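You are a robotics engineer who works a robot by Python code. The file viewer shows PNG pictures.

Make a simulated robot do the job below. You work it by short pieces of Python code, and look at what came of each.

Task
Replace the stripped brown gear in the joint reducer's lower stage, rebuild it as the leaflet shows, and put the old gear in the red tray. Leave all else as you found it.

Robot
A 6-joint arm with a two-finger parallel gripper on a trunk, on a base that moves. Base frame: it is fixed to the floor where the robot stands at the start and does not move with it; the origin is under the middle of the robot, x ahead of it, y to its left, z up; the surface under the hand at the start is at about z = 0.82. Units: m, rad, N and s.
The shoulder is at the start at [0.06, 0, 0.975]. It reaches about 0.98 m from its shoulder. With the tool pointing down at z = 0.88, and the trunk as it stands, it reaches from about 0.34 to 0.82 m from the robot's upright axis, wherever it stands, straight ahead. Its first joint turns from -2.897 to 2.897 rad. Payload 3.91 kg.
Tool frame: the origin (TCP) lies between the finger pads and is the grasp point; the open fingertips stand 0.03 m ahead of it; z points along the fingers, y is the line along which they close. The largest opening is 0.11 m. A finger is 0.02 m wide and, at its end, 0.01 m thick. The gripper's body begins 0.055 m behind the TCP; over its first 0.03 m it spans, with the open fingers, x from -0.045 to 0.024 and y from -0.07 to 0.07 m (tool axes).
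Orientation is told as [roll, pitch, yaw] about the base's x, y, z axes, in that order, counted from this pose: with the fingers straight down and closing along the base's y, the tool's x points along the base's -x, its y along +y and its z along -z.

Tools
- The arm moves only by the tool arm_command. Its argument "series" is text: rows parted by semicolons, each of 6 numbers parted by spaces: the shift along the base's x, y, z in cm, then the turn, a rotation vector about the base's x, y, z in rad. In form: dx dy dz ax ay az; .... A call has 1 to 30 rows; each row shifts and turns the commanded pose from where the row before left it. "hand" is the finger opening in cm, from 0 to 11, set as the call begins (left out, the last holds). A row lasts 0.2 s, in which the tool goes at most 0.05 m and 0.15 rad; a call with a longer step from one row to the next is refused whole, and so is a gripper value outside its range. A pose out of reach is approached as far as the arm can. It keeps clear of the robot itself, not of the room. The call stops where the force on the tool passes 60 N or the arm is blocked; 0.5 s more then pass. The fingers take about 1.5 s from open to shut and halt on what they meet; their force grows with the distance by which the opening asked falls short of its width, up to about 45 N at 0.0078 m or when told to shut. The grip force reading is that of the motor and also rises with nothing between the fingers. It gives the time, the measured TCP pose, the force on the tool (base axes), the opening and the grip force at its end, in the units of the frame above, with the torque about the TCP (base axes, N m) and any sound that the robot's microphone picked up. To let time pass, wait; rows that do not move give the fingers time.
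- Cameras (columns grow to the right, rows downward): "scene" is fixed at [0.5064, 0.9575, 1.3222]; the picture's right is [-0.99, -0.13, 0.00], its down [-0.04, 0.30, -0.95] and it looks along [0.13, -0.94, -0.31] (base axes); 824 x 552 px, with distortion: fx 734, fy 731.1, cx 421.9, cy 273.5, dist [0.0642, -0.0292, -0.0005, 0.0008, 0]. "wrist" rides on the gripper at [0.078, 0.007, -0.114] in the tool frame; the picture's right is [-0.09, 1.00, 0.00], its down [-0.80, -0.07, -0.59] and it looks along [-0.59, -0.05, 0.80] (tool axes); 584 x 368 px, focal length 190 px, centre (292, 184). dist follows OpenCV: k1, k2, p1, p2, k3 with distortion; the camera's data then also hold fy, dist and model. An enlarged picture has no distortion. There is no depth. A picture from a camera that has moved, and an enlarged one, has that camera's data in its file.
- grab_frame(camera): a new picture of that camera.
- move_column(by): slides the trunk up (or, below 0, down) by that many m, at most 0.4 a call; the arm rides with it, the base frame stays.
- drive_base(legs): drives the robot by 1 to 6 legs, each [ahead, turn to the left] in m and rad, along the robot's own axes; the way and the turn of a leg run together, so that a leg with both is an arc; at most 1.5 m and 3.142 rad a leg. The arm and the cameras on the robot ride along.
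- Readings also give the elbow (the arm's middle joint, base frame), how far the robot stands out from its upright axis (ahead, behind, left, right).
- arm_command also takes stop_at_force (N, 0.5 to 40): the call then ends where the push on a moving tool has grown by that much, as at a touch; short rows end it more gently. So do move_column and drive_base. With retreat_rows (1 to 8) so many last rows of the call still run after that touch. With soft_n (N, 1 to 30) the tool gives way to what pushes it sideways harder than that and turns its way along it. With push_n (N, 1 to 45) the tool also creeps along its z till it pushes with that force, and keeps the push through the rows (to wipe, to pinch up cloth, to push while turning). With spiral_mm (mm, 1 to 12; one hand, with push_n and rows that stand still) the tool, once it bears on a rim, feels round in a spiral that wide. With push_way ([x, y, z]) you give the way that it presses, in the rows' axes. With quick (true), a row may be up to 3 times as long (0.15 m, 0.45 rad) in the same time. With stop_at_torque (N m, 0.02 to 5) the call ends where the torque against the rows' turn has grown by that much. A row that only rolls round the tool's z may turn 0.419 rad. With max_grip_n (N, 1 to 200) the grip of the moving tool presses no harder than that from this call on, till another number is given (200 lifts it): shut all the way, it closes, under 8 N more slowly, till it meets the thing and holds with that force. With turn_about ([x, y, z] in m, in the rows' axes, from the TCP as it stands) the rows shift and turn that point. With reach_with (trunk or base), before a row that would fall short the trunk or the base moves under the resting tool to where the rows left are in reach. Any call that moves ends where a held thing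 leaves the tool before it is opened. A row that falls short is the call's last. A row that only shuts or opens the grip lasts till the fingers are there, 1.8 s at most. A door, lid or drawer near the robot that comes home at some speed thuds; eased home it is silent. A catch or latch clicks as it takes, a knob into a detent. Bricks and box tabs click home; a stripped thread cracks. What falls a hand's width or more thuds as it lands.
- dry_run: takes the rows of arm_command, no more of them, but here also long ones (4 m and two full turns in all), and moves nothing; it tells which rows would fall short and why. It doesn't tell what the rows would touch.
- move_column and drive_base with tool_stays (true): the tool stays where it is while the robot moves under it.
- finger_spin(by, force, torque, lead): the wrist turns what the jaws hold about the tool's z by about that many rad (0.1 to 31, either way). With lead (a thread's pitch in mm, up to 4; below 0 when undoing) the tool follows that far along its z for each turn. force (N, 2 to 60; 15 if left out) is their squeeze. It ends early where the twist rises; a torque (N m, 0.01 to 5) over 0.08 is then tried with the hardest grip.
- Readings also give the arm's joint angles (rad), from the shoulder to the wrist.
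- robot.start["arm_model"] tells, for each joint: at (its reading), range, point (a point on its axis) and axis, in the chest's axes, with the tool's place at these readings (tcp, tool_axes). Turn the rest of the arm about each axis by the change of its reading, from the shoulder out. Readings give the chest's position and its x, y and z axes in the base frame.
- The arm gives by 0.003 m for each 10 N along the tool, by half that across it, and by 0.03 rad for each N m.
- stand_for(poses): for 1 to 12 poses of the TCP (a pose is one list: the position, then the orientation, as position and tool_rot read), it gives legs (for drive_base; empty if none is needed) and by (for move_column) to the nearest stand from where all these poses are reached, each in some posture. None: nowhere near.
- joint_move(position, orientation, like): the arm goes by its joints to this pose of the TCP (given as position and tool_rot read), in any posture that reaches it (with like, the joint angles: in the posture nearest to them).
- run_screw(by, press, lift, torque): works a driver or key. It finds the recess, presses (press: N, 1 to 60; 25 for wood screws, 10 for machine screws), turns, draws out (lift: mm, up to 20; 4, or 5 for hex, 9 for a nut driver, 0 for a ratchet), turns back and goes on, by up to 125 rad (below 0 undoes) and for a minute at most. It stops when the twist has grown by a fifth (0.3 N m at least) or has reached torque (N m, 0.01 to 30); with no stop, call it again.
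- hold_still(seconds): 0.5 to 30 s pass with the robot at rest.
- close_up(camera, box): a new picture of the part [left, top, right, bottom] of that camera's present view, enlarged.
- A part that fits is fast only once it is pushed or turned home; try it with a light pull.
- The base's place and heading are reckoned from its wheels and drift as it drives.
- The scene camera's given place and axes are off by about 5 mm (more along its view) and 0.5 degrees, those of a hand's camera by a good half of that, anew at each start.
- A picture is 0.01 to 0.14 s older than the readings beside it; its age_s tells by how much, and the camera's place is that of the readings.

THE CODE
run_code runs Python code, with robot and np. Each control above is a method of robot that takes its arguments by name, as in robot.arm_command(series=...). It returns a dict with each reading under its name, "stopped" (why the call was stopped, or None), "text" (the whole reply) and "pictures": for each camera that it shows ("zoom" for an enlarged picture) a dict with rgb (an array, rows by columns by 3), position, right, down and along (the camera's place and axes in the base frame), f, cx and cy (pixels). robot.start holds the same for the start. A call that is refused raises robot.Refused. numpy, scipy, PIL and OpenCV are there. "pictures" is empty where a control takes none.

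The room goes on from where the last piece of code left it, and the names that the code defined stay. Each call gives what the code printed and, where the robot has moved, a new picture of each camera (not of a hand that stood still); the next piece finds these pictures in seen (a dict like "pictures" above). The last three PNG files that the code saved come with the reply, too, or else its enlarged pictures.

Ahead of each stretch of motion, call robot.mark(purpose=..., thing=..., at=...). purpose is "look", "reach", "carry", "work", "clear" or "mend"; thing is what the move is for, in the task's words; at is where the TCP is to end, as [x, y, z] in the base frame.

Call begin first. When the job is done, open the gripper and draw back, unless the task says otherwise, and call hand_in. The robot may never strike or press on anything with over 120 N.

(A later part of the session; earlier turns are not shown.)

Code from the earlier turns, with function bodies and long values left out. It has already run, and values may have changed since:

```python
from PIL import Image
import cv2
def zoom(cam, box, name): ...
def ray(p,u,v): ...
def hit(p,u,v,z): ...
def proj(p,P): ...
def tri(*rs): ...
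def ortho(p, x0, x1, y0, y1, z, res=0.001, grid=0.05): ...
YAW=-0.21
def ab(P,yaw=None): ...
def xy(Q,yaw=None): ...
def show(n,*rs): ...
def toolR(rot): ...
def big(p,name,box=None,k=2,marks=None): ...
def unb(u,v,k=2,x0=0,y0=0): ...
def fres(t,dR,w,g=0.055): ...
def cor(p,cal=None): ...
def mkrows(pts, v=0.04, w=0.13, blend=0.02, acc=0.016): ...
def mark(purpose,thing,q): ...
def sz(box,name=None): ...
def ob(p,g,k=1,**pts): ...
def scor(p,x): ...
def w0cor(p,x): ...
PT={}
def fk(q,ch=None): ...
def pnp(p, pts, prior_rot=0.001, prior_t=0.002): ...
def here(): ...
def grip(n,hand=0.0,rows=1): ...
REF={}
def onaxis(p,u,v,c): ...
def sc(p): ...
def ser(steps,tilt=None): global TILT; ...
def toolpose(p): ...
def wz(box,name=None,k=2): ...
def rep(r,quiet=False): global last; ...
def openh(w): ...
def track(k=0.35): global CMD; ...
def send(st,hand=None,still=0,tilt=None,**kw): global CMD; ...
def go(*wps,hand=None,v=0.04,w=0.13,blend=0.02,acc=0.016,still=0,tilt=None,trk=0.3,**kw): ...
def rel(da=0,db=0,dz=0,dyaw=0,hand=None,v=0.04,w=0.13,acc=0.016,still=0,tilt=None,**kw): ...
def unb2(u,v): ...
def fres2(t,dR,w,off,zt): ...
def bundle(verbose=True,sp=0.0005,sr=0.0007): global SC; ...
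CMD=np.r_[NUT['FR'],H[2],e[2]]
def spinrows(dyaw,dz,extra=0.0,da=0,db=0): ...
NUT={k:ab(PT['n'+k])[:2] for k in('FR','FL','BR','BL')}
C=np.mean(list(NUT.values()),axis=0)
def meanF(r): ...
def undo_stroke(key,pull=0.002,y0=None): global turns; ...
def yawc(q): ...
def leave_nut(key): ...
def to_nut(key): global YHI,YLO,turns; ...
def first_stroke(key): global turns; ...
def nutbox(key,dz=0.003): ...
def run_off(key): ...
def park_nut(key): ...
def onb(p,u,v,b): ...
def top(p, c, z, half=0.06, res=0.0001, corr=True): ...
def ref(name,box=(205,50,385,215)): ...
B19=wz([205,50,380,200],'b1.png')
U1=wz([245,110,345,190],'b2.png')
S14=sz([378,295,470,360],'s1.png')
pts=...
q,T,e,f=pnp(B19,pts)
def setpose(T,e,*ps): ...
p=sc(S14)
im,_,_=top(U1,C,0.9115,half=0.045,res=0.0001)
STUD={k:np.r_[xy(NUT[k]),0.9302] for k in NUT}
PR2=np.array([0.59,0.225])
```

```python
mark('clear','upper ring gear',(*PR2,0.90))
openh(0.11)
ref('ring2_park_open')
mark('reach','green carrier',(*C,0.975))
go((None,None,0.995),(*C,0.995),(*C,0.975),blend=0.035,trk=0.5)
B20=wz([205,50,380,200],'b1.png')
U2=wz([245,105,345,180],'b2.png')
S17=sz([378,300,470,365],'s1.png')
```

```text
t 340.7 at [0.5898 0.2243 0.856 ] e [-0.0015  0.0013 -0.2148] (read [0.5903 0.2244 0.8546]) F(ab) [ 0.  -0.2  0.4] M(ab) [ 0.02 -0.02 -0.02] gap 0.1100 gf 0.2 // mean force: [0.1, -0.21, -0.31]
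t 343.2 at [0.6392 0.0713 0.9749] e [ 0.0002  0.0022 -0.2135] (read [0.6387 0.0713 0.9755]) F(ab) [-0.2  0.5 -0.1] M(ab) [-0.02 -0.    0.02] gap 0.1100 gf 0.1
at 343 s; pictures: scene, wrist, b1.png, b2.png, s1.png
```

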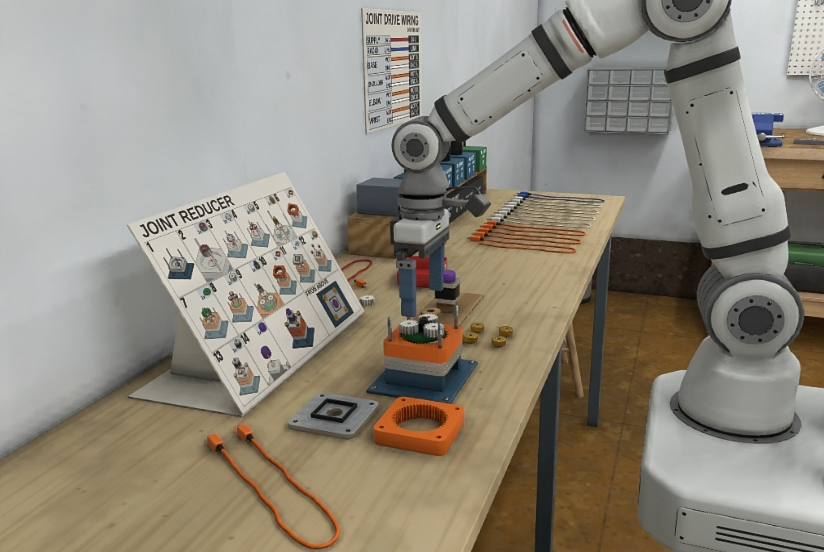

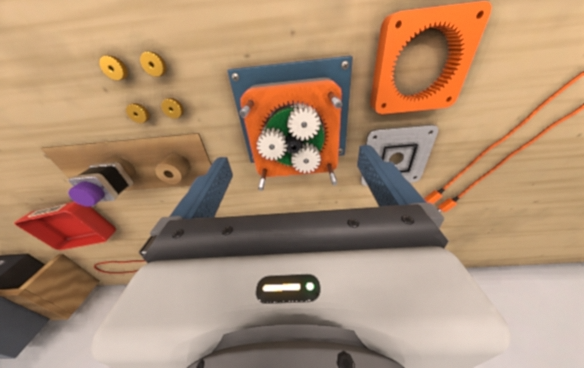

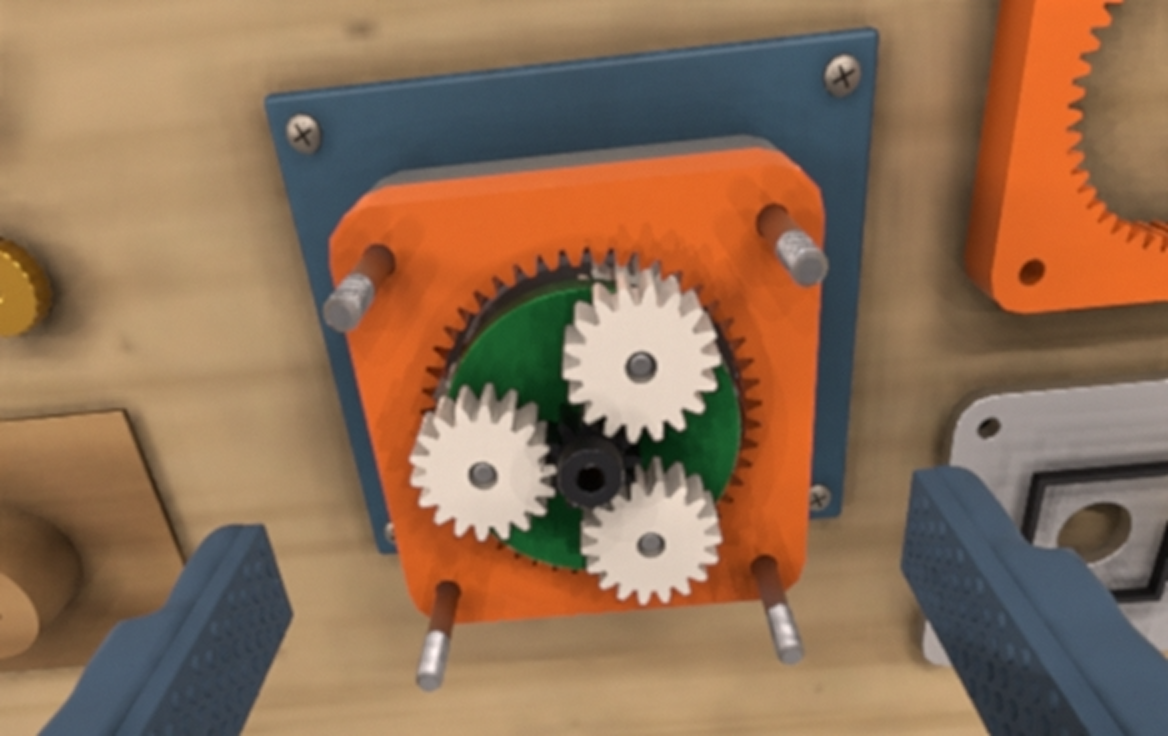

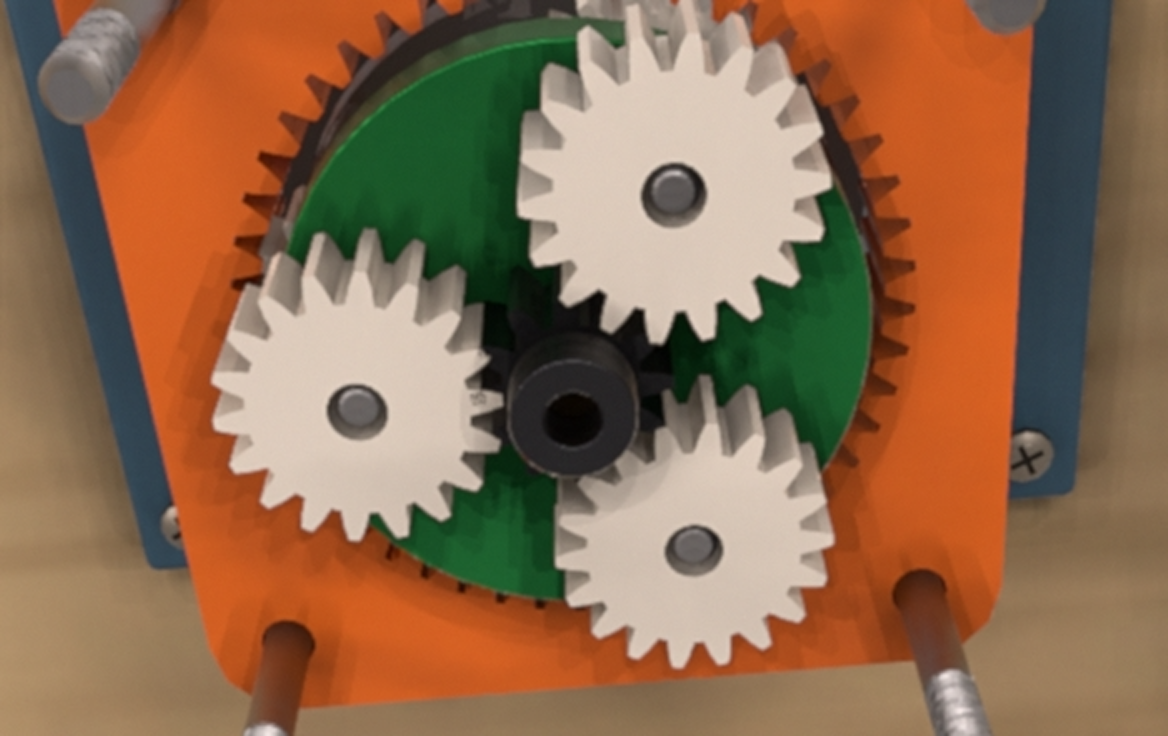

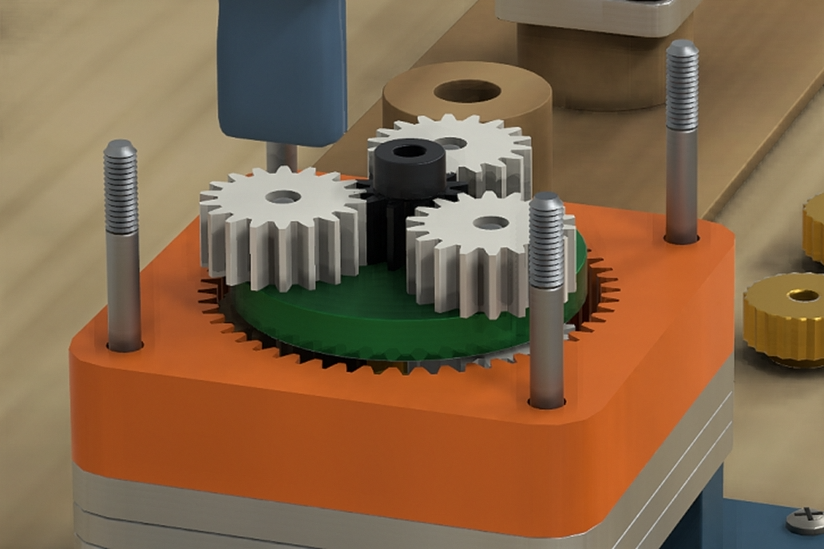

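```python
pts=[(PT['sFR'],unb(303,134)),(PT['sFL'],unb(843,75)),(STUD['FR'],unb(340,317)),(STUD['FL'],unb(811,269)),(STUD['BR'],unb(429,680)),(STUD['BL'],unb(792,653))]
q,T,e,f=pnp(B20,pts);print(T,e,f.round(1))
setpose(T,e,B20,U2)
p=sc(S17)
print('ring1 top',onaxis(p,546,403,NUT['FL']),onaxis(p,124,347,NUT['BL']),onaxis(p,681,239,NUT['FR']))
g=S17['rgb'].astype(int)
for u in (385,395): print([(v,tuple(int(x) for x in g[v,u])) for v in range(310,372,3)])
for R_ in (0.031,0.032,0.033):
    print(R_,[onb(p,385,v,C[1]+R_)[2].round(4) for v in (321,359)])
print('carrier right silhouette',onaxis(p,588,262,C))
im,f_,g_=top(U2,C,0.9008,half=0.045,res=0.0001)
for R_ in (0.031,0.033): cv2.circle(im,(450,450),int(R_/0.0001),(255,255,0),1)
Image.fromarray(im).save('o1.png')
S18=sz([400,315,445,345],'s2.png')
```

```text
[0.6398 0.0707 0.9755] [ 0.0001  0.002  -0.2141] [ 0.  -0.6 -0.5 -0.2  1.5 -1.9 -1.   0.4  0.1  1.5 -0.4  1.  -0.1 -0.2 -0.6  0.2 -0.4  0.3]
ring1 top [0.6001 0.1108 0.8923] [0.6785 0.1108 0.8921] [0.5999 0.0327 0.8925]
[(310, (23, 56, 31)), (313, (20, 53, 29)), (316, (24, 58, 32)), (319, (23, 72, 36)), (322, (24, 74, 31)), (325, (24, 73, 31)), (328, (25, 75, 31)), (331, (25, 75, 32)), (334, (24, 74, 32)), (337, (25, 75, 33)), (340, (24, 75, 32)), (343, (26, 77, 35)), (346, (25, 75, 33)), (349, (26, 76, 35)), (352, (19, 64, 28)), (355, (16, 54, 23)), (358, (4, 34, 10)), (361, (27, 22, 7)), (364, (33, 20, 1)), (367, (42, 25, 2)), (370, (144, 80, 35))]
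[(310, (21, 52, 30)), (313, (19, 48, 27)), (316, (22, 53, 31)), (319, (20, 65, 32)), (322, (24, 75, 32)), (325, (25, 73, 31)), (328, (24, 73, 31)), (331, (25, 74, 32)), (334, (24, 74, 31)), (337, (25, 74, 33)), (340, (25, 74, 32)), (343, (25, 75, 33)), (346, (25, 74, 32)), (349, (20, 66, 27)), (352, (20, 65, 28)), (355, (20, 65, 28)), (358, (23, 66, 32)), (361, (57, 56, 38)), (364, (53, 31, 3)), (367, (115, 60, 20)), (370, (162, 77, 26))]
0.031 [np.float64(0.9), np.float64(0.8928)]
0.032 [np.float64(0.9005), np.float64(0.8933)]
0.033 [np.float64(0.9009), np.float64(0.8937)]
carrier right silhouette [0.6084 0.0618 0.8982]
at 343 s; pictures: o1.png, s2.png
```

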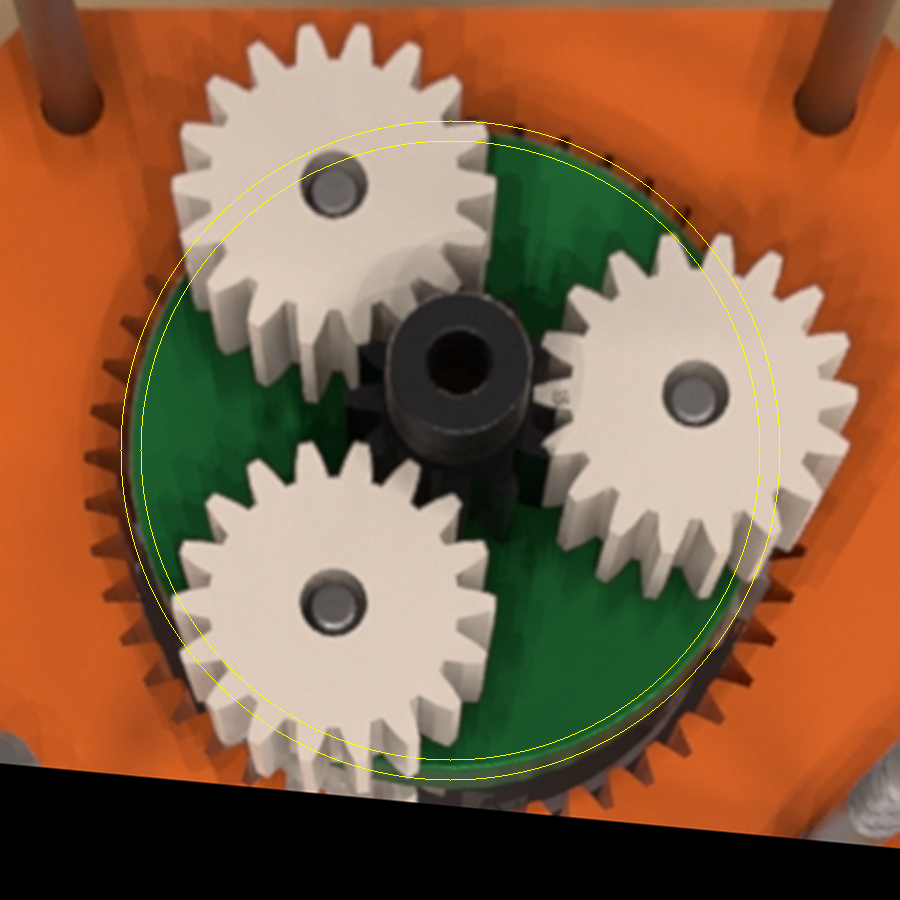

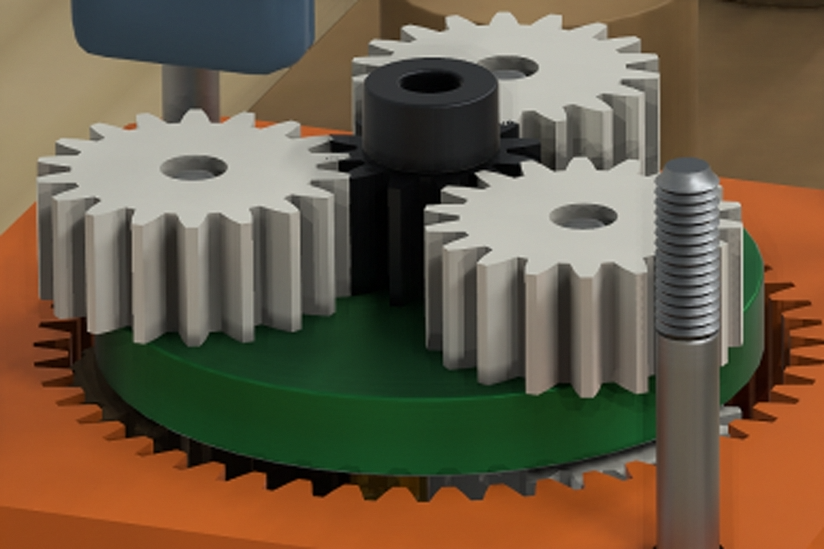

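```python
im,f_,g_=top(U2,C,0.9128,half=0.045,res=0.0001)
for n,w in [('pF',(674,195)),('pR',(357,411)),('pB',(694,550))]: print(n,ab(hit(cor(U2),*unb(*w),0.9128))[:2]-C)
print('sun',ab(hit(cor(U2),*unb(573,419),0.9197))[:2]-C)
GC=np.array([C[0],C[1]-0.0068]);Y90=YAW+np.pi/2
mark('reach','green carrier',(*GC,0.9235))
go((*GC,0.970,Y90),(*GC,0.930,Y90),hand=0.078,w=0.148,blend=0.004,trk=0.6)
B21=wz([215,90,375,205],'b1.png')
S19=sz([378,300,470,365],'s1.png')
```

```text
pF [-0.0194  0.0113]
pR [ 0.     -0.0227]
pB [0.0197 0.0113]
sun [-0.0002 -0.0002]
t 346.4 at [0.6398 0.064  0.9308] e [0.0035 0.0023 1.3585] (read [0.6386 0.0632 0.9299]) F(ab) [-0.5  0.3  0.6] M(ab) [0.01 0.01 0.01] gap 0.0777 gf 0.1
at 346 s; pictures: scene, wrist, b1.png, s1.png
```

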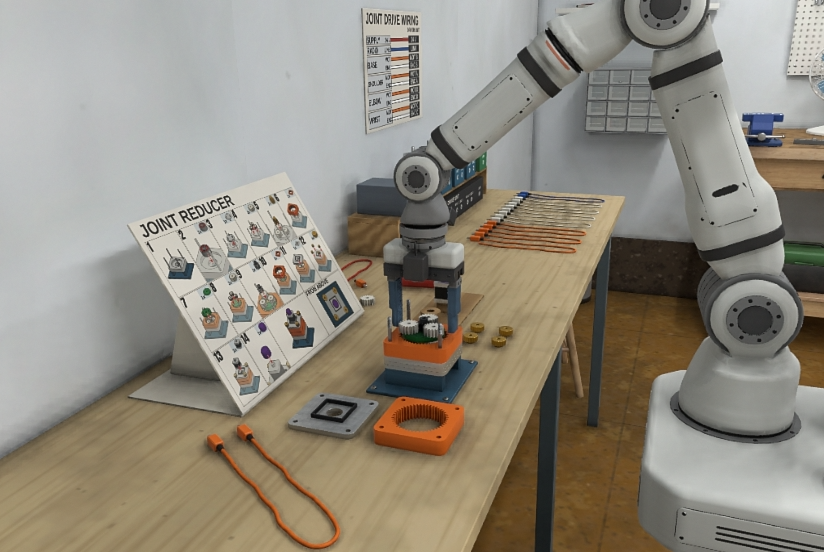

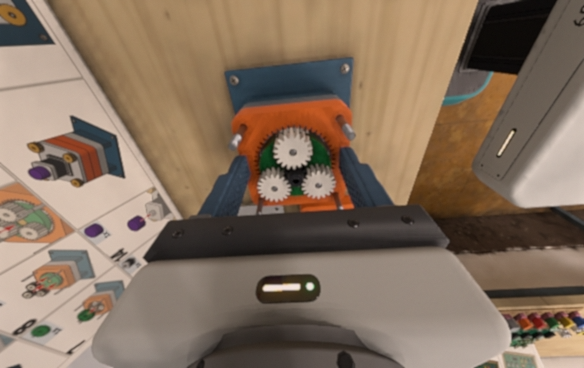

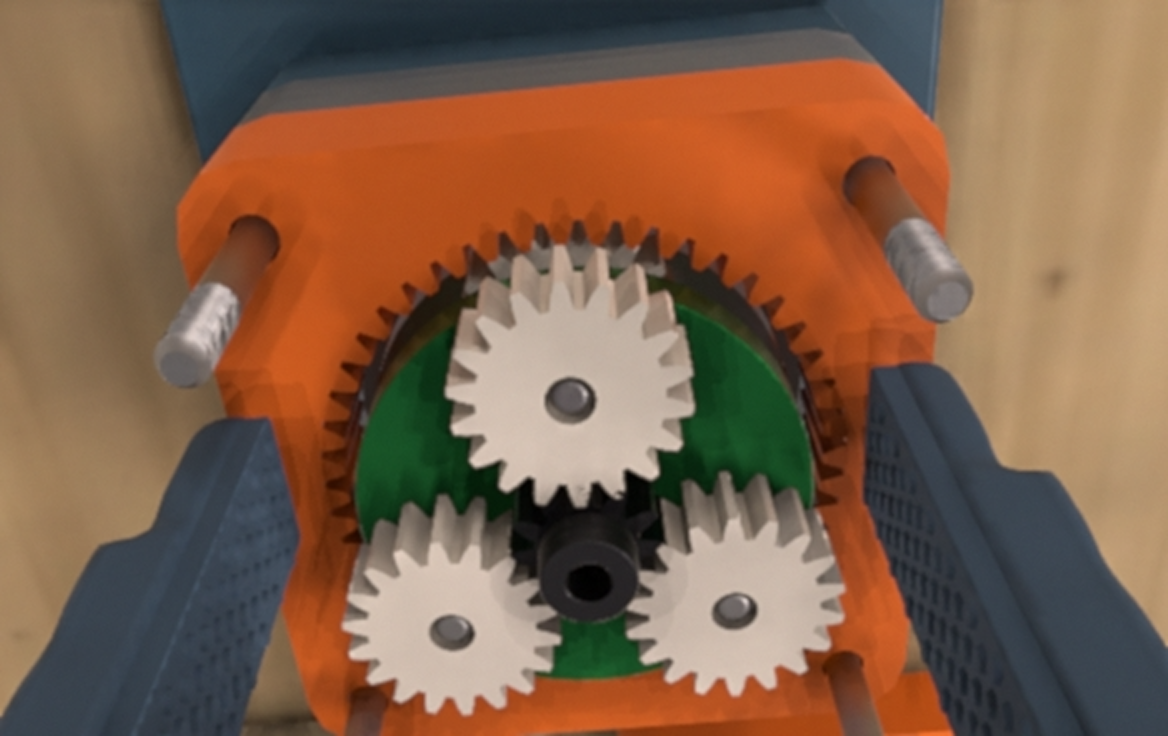

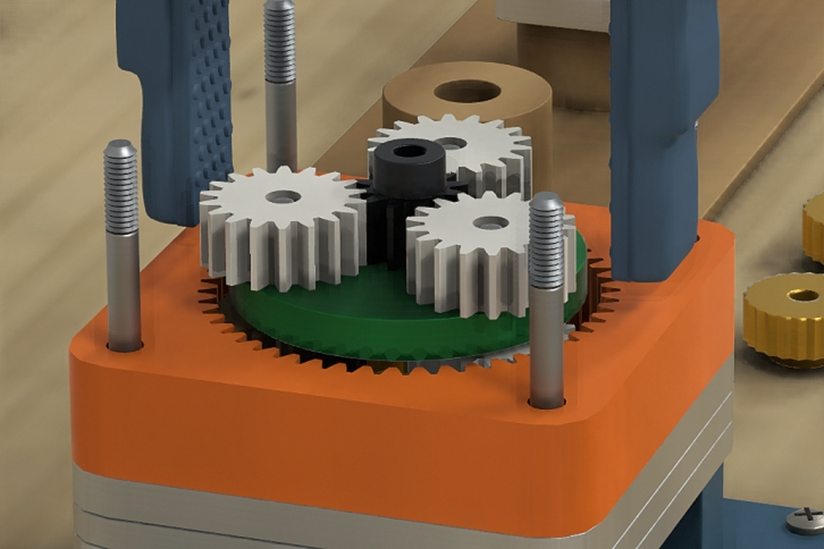

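```python
def P3(a,b,z): return xy(np.array([C[0]+a,C[1]+b,z]))
PLU=dict(pF=P3(-0.0194,0.0113,0.9128),pR=P3(0,-0.0227,0.9128),pB=P3(0.0197,0.0113,0.9128))
pts=[(PLU['pR'],unb(570,400)),(PLU['pB'],unb(452,632)),(PLU['pF'],unb(735,611)),(STUD['BR'],unb(181,368)),(STUD['FR'],unb(948,299))]
q,T,e,f=pnp(B21,pts);print(T,e,f.round(1),CMD)
d=np.r_[GC,0.9238]-T;print(d)
rel(da=d[0],db=d[1],dz=d[2],v=0.003,stop_at_force=4)
B22=wz([215,90,375,205],'b1.png')
S19=sz([378,300,470,365],'s1.png')
```

```text
[0.6405 0.0636 0.9309] [0.0037 0.0017 1.3578] [ 0.9  0.2 -0.2  1.3 -0.3  0.7  0.3 -2.  -0.7  0.3  0.6  0.1 -0.7  0.3 -0.3  0.1] [0.6396 0.0644 0.9305 1.3594]
[-0.0011  0.0014 -0.0071]
t 347.3 at [0.639  0.0655 0.9239] e [0.0014 0.0018 1.3567] (read [0.639  0.0637 0.9229]) F(ab) [-0.3 -1.2  1.9] M(ab) [-0.04 -0.09 -0.07] gap 0.0776 gf 0.1
at 347 s; pictures: scene, wrist, b1.png, s1.png
```

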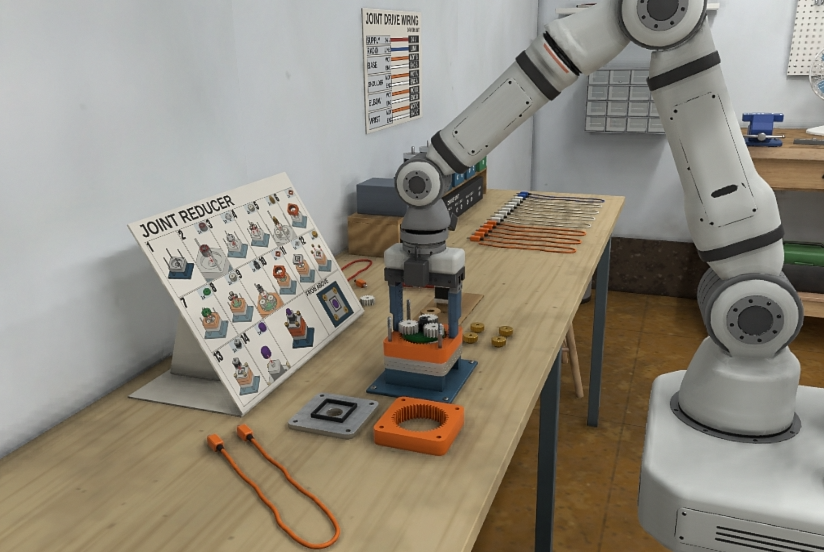

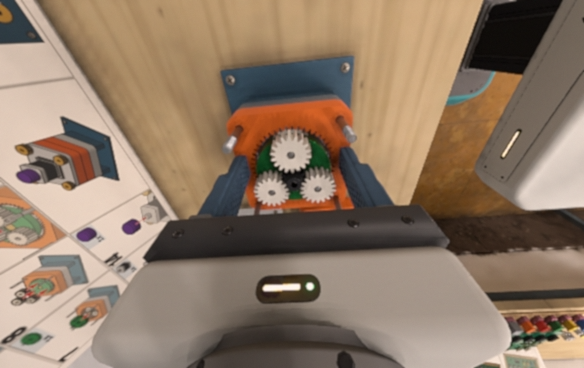

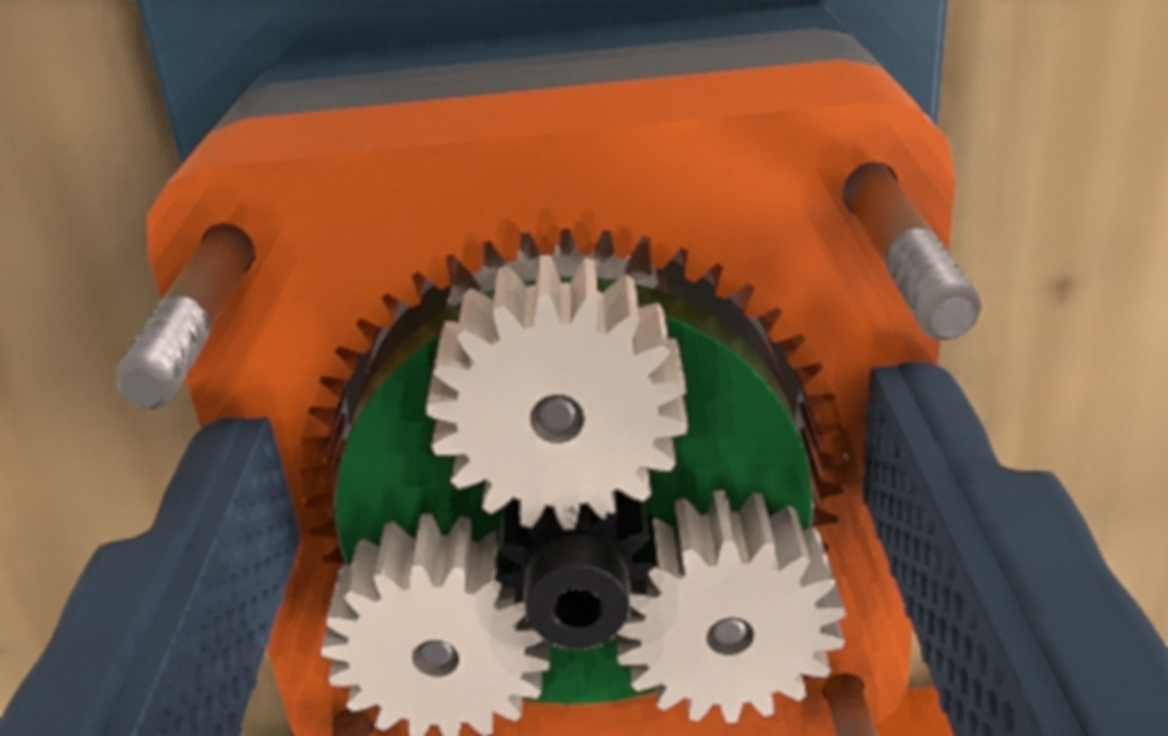

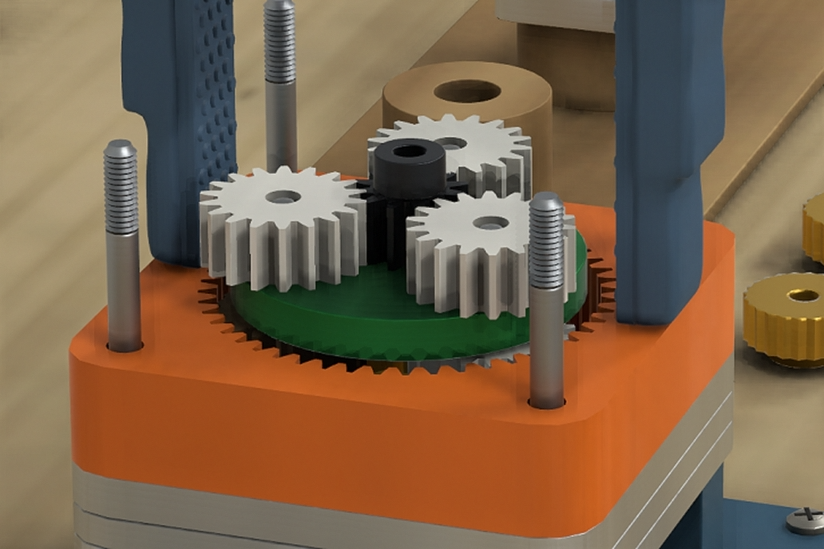

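```python
pts=[(PLU['pR'],unb(557,417)),(PLU['pB'],unb(435,658)),(PLU['pF'],unb(730,636)),(STUD['BR'],unb(142,388)),(STUD['FR'],unb(955,316))]
q,T,e,f=pnp(B22,pts);print(T,e,f.round(1),CMD)
send(np.array([[0.0005,0,0.0010,0]]),hand=0.072)
grip(22)
B23=wz([215,90,375,215],'b1.png')
S19=sz([378,300,470,365],'s1.png')
ref('car_in')
```

```text
[0.639  0.0652 0.9233] [0.0017 0.001  1.3564] [ 0.7  1.2  0.3  1.2  0.4  0.9  0.1 -2.1 -1.1 -0.4  0.9  0.1 -0.3 -0.  -0.1 -0.3] [0.6385 0.0657 0.9233 1.3594]
t 348.1 at [0.6395 0.0663 0.9242] e [0.0009 0.002  1.3564] (read [0.6382 0.0656 0.9236]) F(ab) [-0.2 -0.6  0.8] M(ab) [-0.03  0.01 -0.03] gap 0.0713 gf 0.0
t 349.3 at [0.6396 0.0663 0.9242] e [0.0006 0.0019 1.3564] (read [0.6383 0.0656 0.9236]) F(ab) [0.6 0.2 0.9] M(ab) [ 0.04  0.07 -0.01] gap 0.0633 gf 20.0 // mean force: [-0.38, -0.16, 0.67]
at 349 s; pictures: scene, wrist, b1.png, s1.png
```

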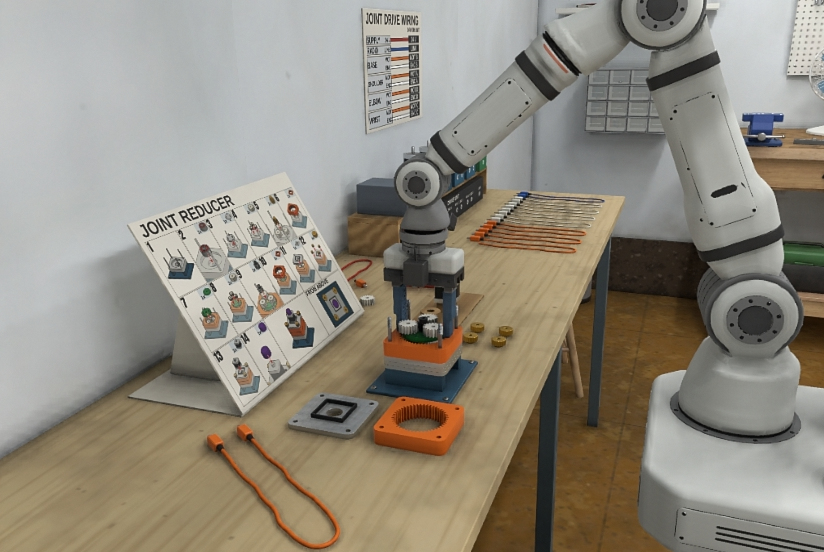

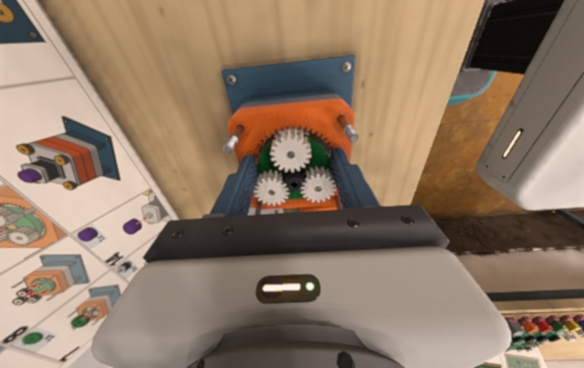

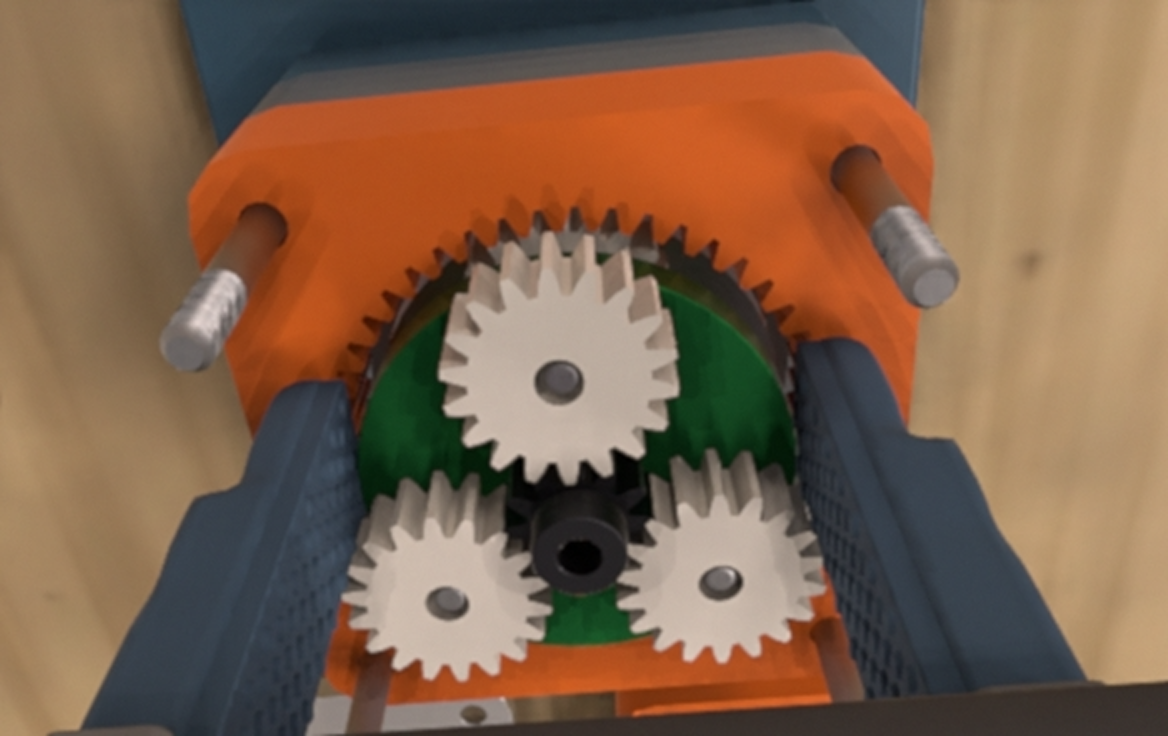

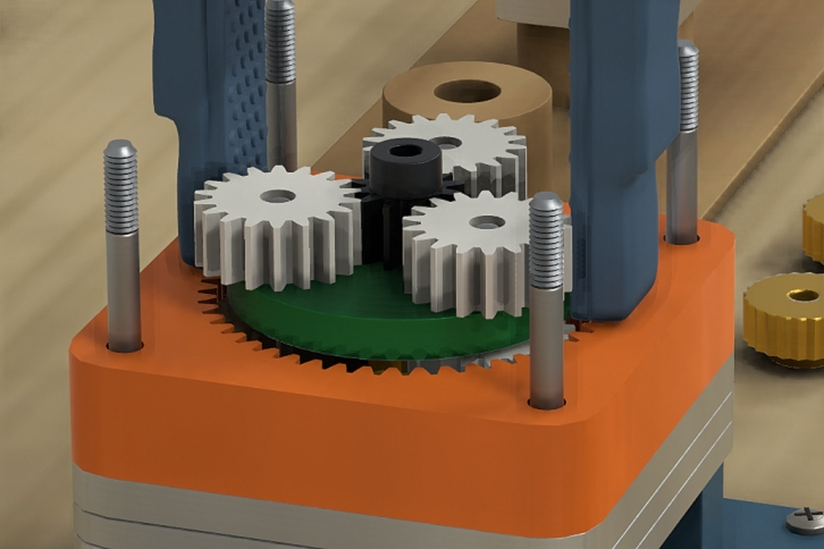

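```python
mark('carry','green carrier',(*GC,0.98))
rel(dz=0.014,v=0.003,stop_at_force=8)
B24=wz([215,90,375,215],'b1.png')
S20=sz([378,295,470,360],'s1.png')
ref('car_up')
```

```text
t 350.8 at [0.6399 0.0658 0.9374] e [0.0007 0.0016 1.3559] (read [0.6397 0.0668 0.9374]) F(ab) [ 1.5 -0.4 -0.9] M(ab) [0.01 0.02 0.03] gap 0.0633 gf 19.7
at 351 s; pictures: scene, wrist, b1.png, s1.png
```

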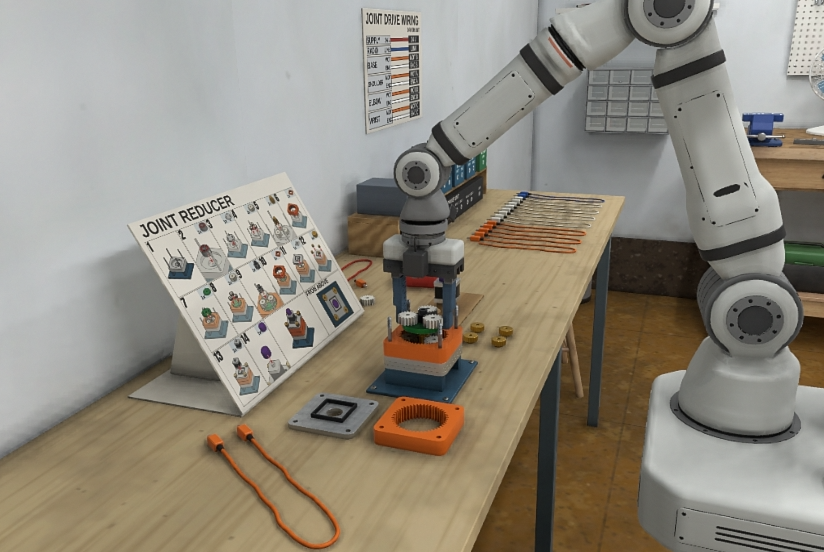

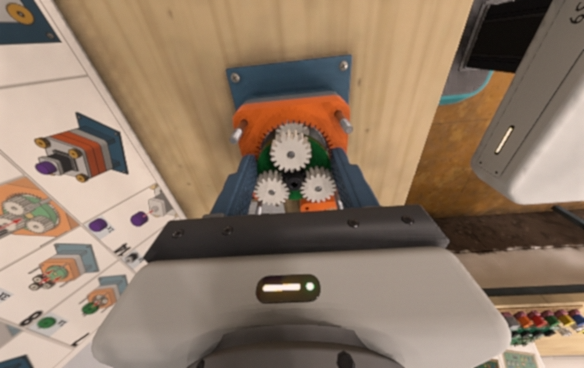

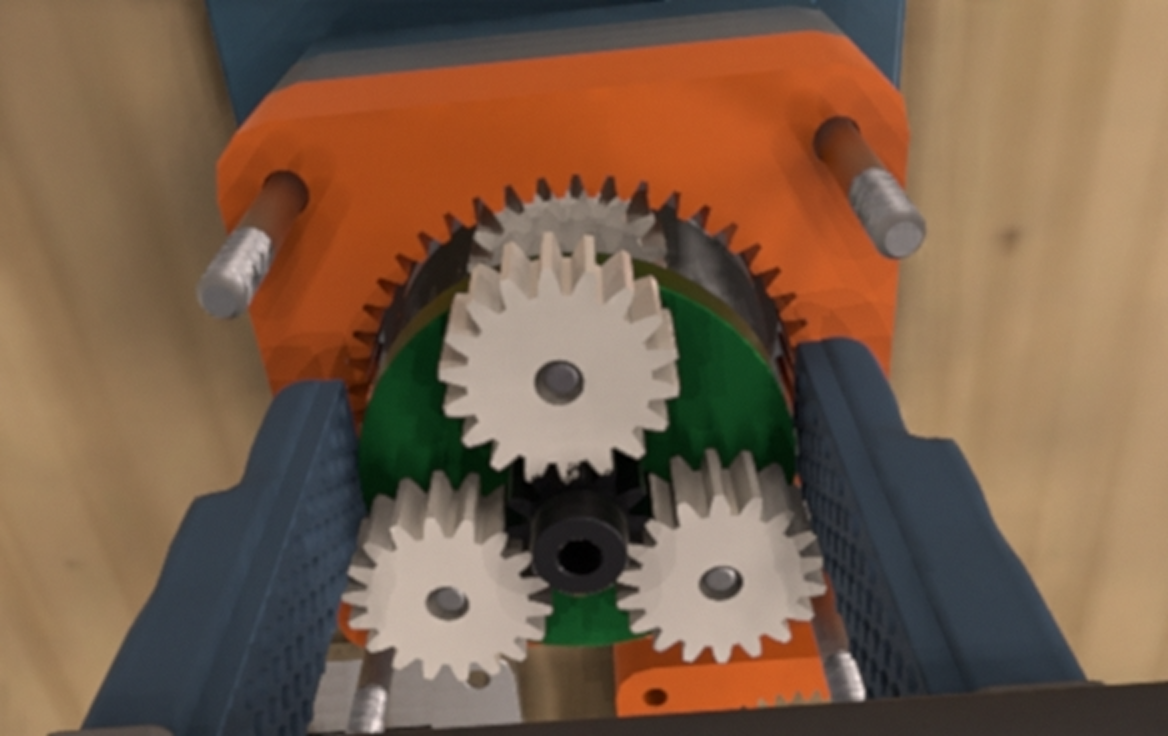

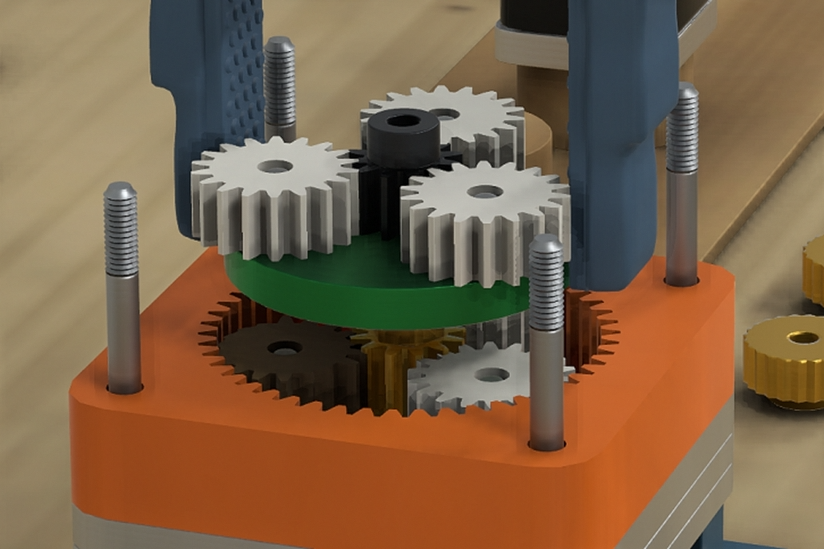

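```python
PG=np.array([0.565,-0.225])
mark('carry','green carrier',(*PG,0.852))
go((None,None,0.985),(*PG,0.975),(*PG,0.861),blend=0.025,v=0.03,acc=0.008)
rel(dz=-0.014,v=0.002,stop_at_force=3)
ref('car_park')
B25=wz([215,90,375,215],'b1.png')
S21=sz([378,300,470,365],'s1.png')
```

```text
t 354.9 at [ 0.565  -0.2266  0.8616] e [0.0003 0.0018 1.3551] (read [ 0.5658 -0.2269  0.8601]) F(ab) [-0.1  0.9 -0.1] M(ab) [-0.03  0.01  0.02] gap 0.0633 gf 20.1
t 356.8 at [ 0.5656 -0.2257  0.851 ] e [-0.      0.0019  1.3555] (read [ 0.5656 -0.2266  0.8495]) F(ab) [-0.4  0.  -1.1] M(ab) [ 0.02 -0.01  0.01] gap 0.0633 gf 19.9 STOP: stopped in row 7: the force on the tool changed by as much as was asked; the commanded pose now lies on the ro
at 357 s; pictures: scene, wrist, b1.png, s1.png
```

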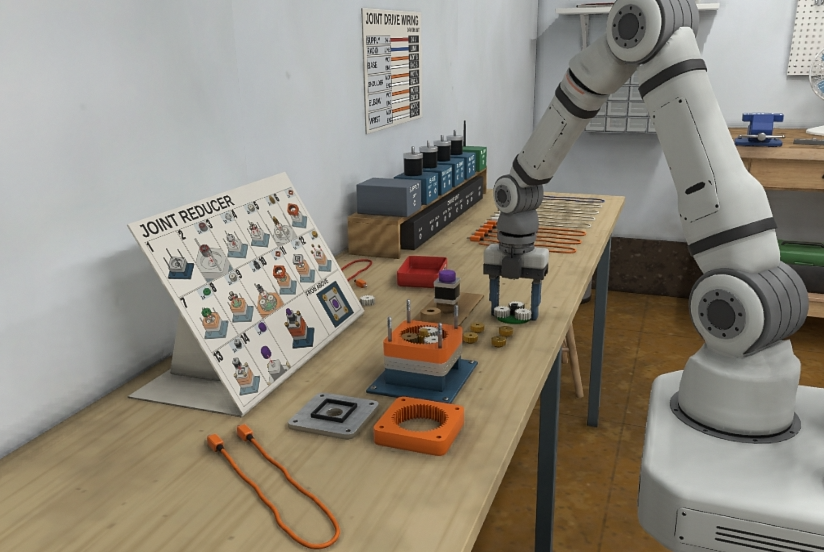

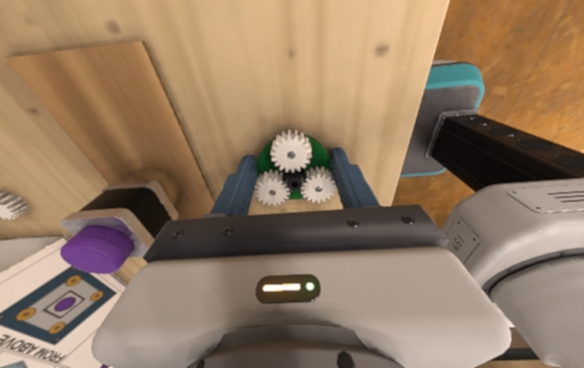

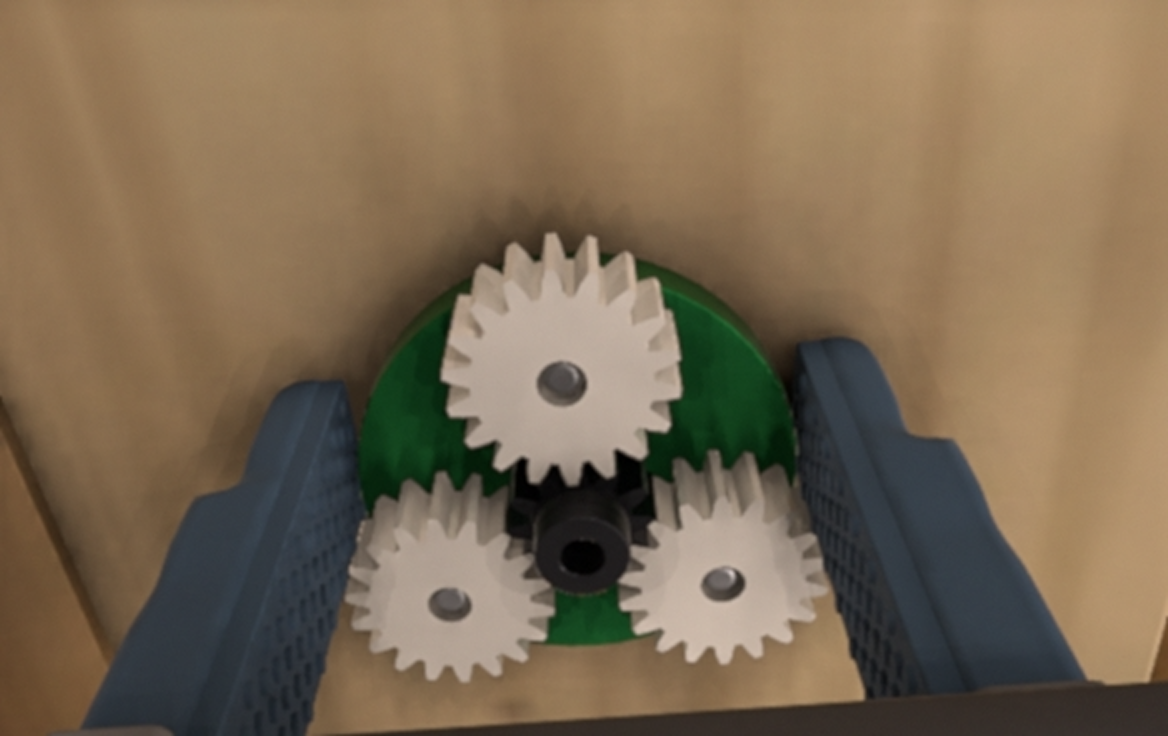

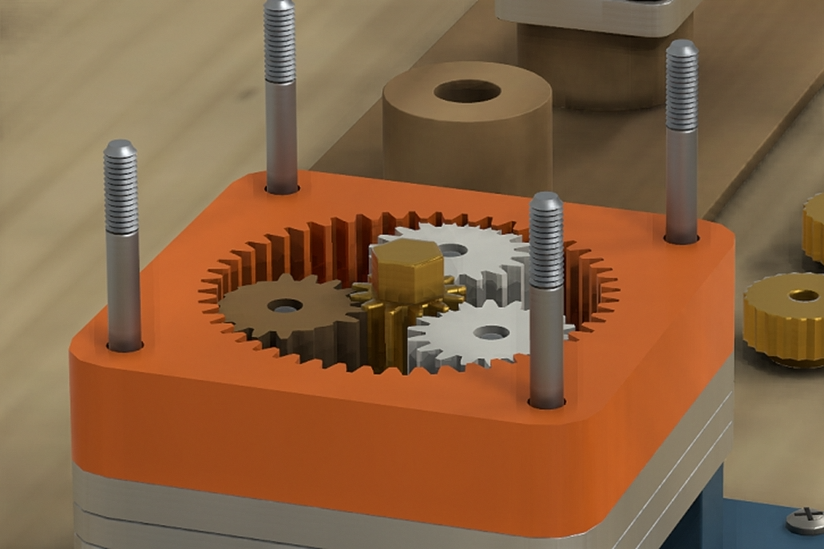

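```python
mark('clear','green carrier',(*PG,0.90))
openh(0.078)
ref('car_park_open')
B25b=wz([215,90,375,215])
go((None,None,0.895),v=0.03,trk=0)
mark('reach','lower ring gear',(*C,0.968))
go((PG[0]+0.01,PG[1]+0.04,0.985,Y90-0.3),(*C,0.99,YAW+0.05),(*C,0.968,YAW),hand=0.11,blend=0.035,w=0.148,trk=0.5)
B26=wz([205,50,380,200],'b1.png')
L1=wz([245,95,345,170],'b2.png')
```

```text
t 357.3 at [ 0.5658 -0.2258  0.8505] e [0.0004 0.0017 1.3556] (read [ 0.5657 -0.2266  0.8493]) F(ab) [-0.1 -1.1 -0.4] M(ab) [0.02 0.01 0.02] gap 0.0783 gf 0.1 // mean force: [0.32, 0.22, 0.27]
t 358.4 at [ 0.565  -0.2266  0.8952] e [-0.0011  0.0023  1.3553] (read [ 0.5642 -0.227   0.8933]) F(ab) [ 0.1 -0.4 -1. ] M(ab) [-0.01 -0.    0.02] gap 0.0784 gf 0.0
t 361.4 at [0.6405 0.0708 0.9682] e [ 0.0029  0.0008 -0.2055] (read [0.6403 0.0709 0.9678]) F(ab) [-0.6 -0.1 -0.1] M(ab) [-0.01  0.04 -0.03] gap 0.1100 gf 0.1
at 361 s; pictures: scene, wrist, b1.png, b2.png
```

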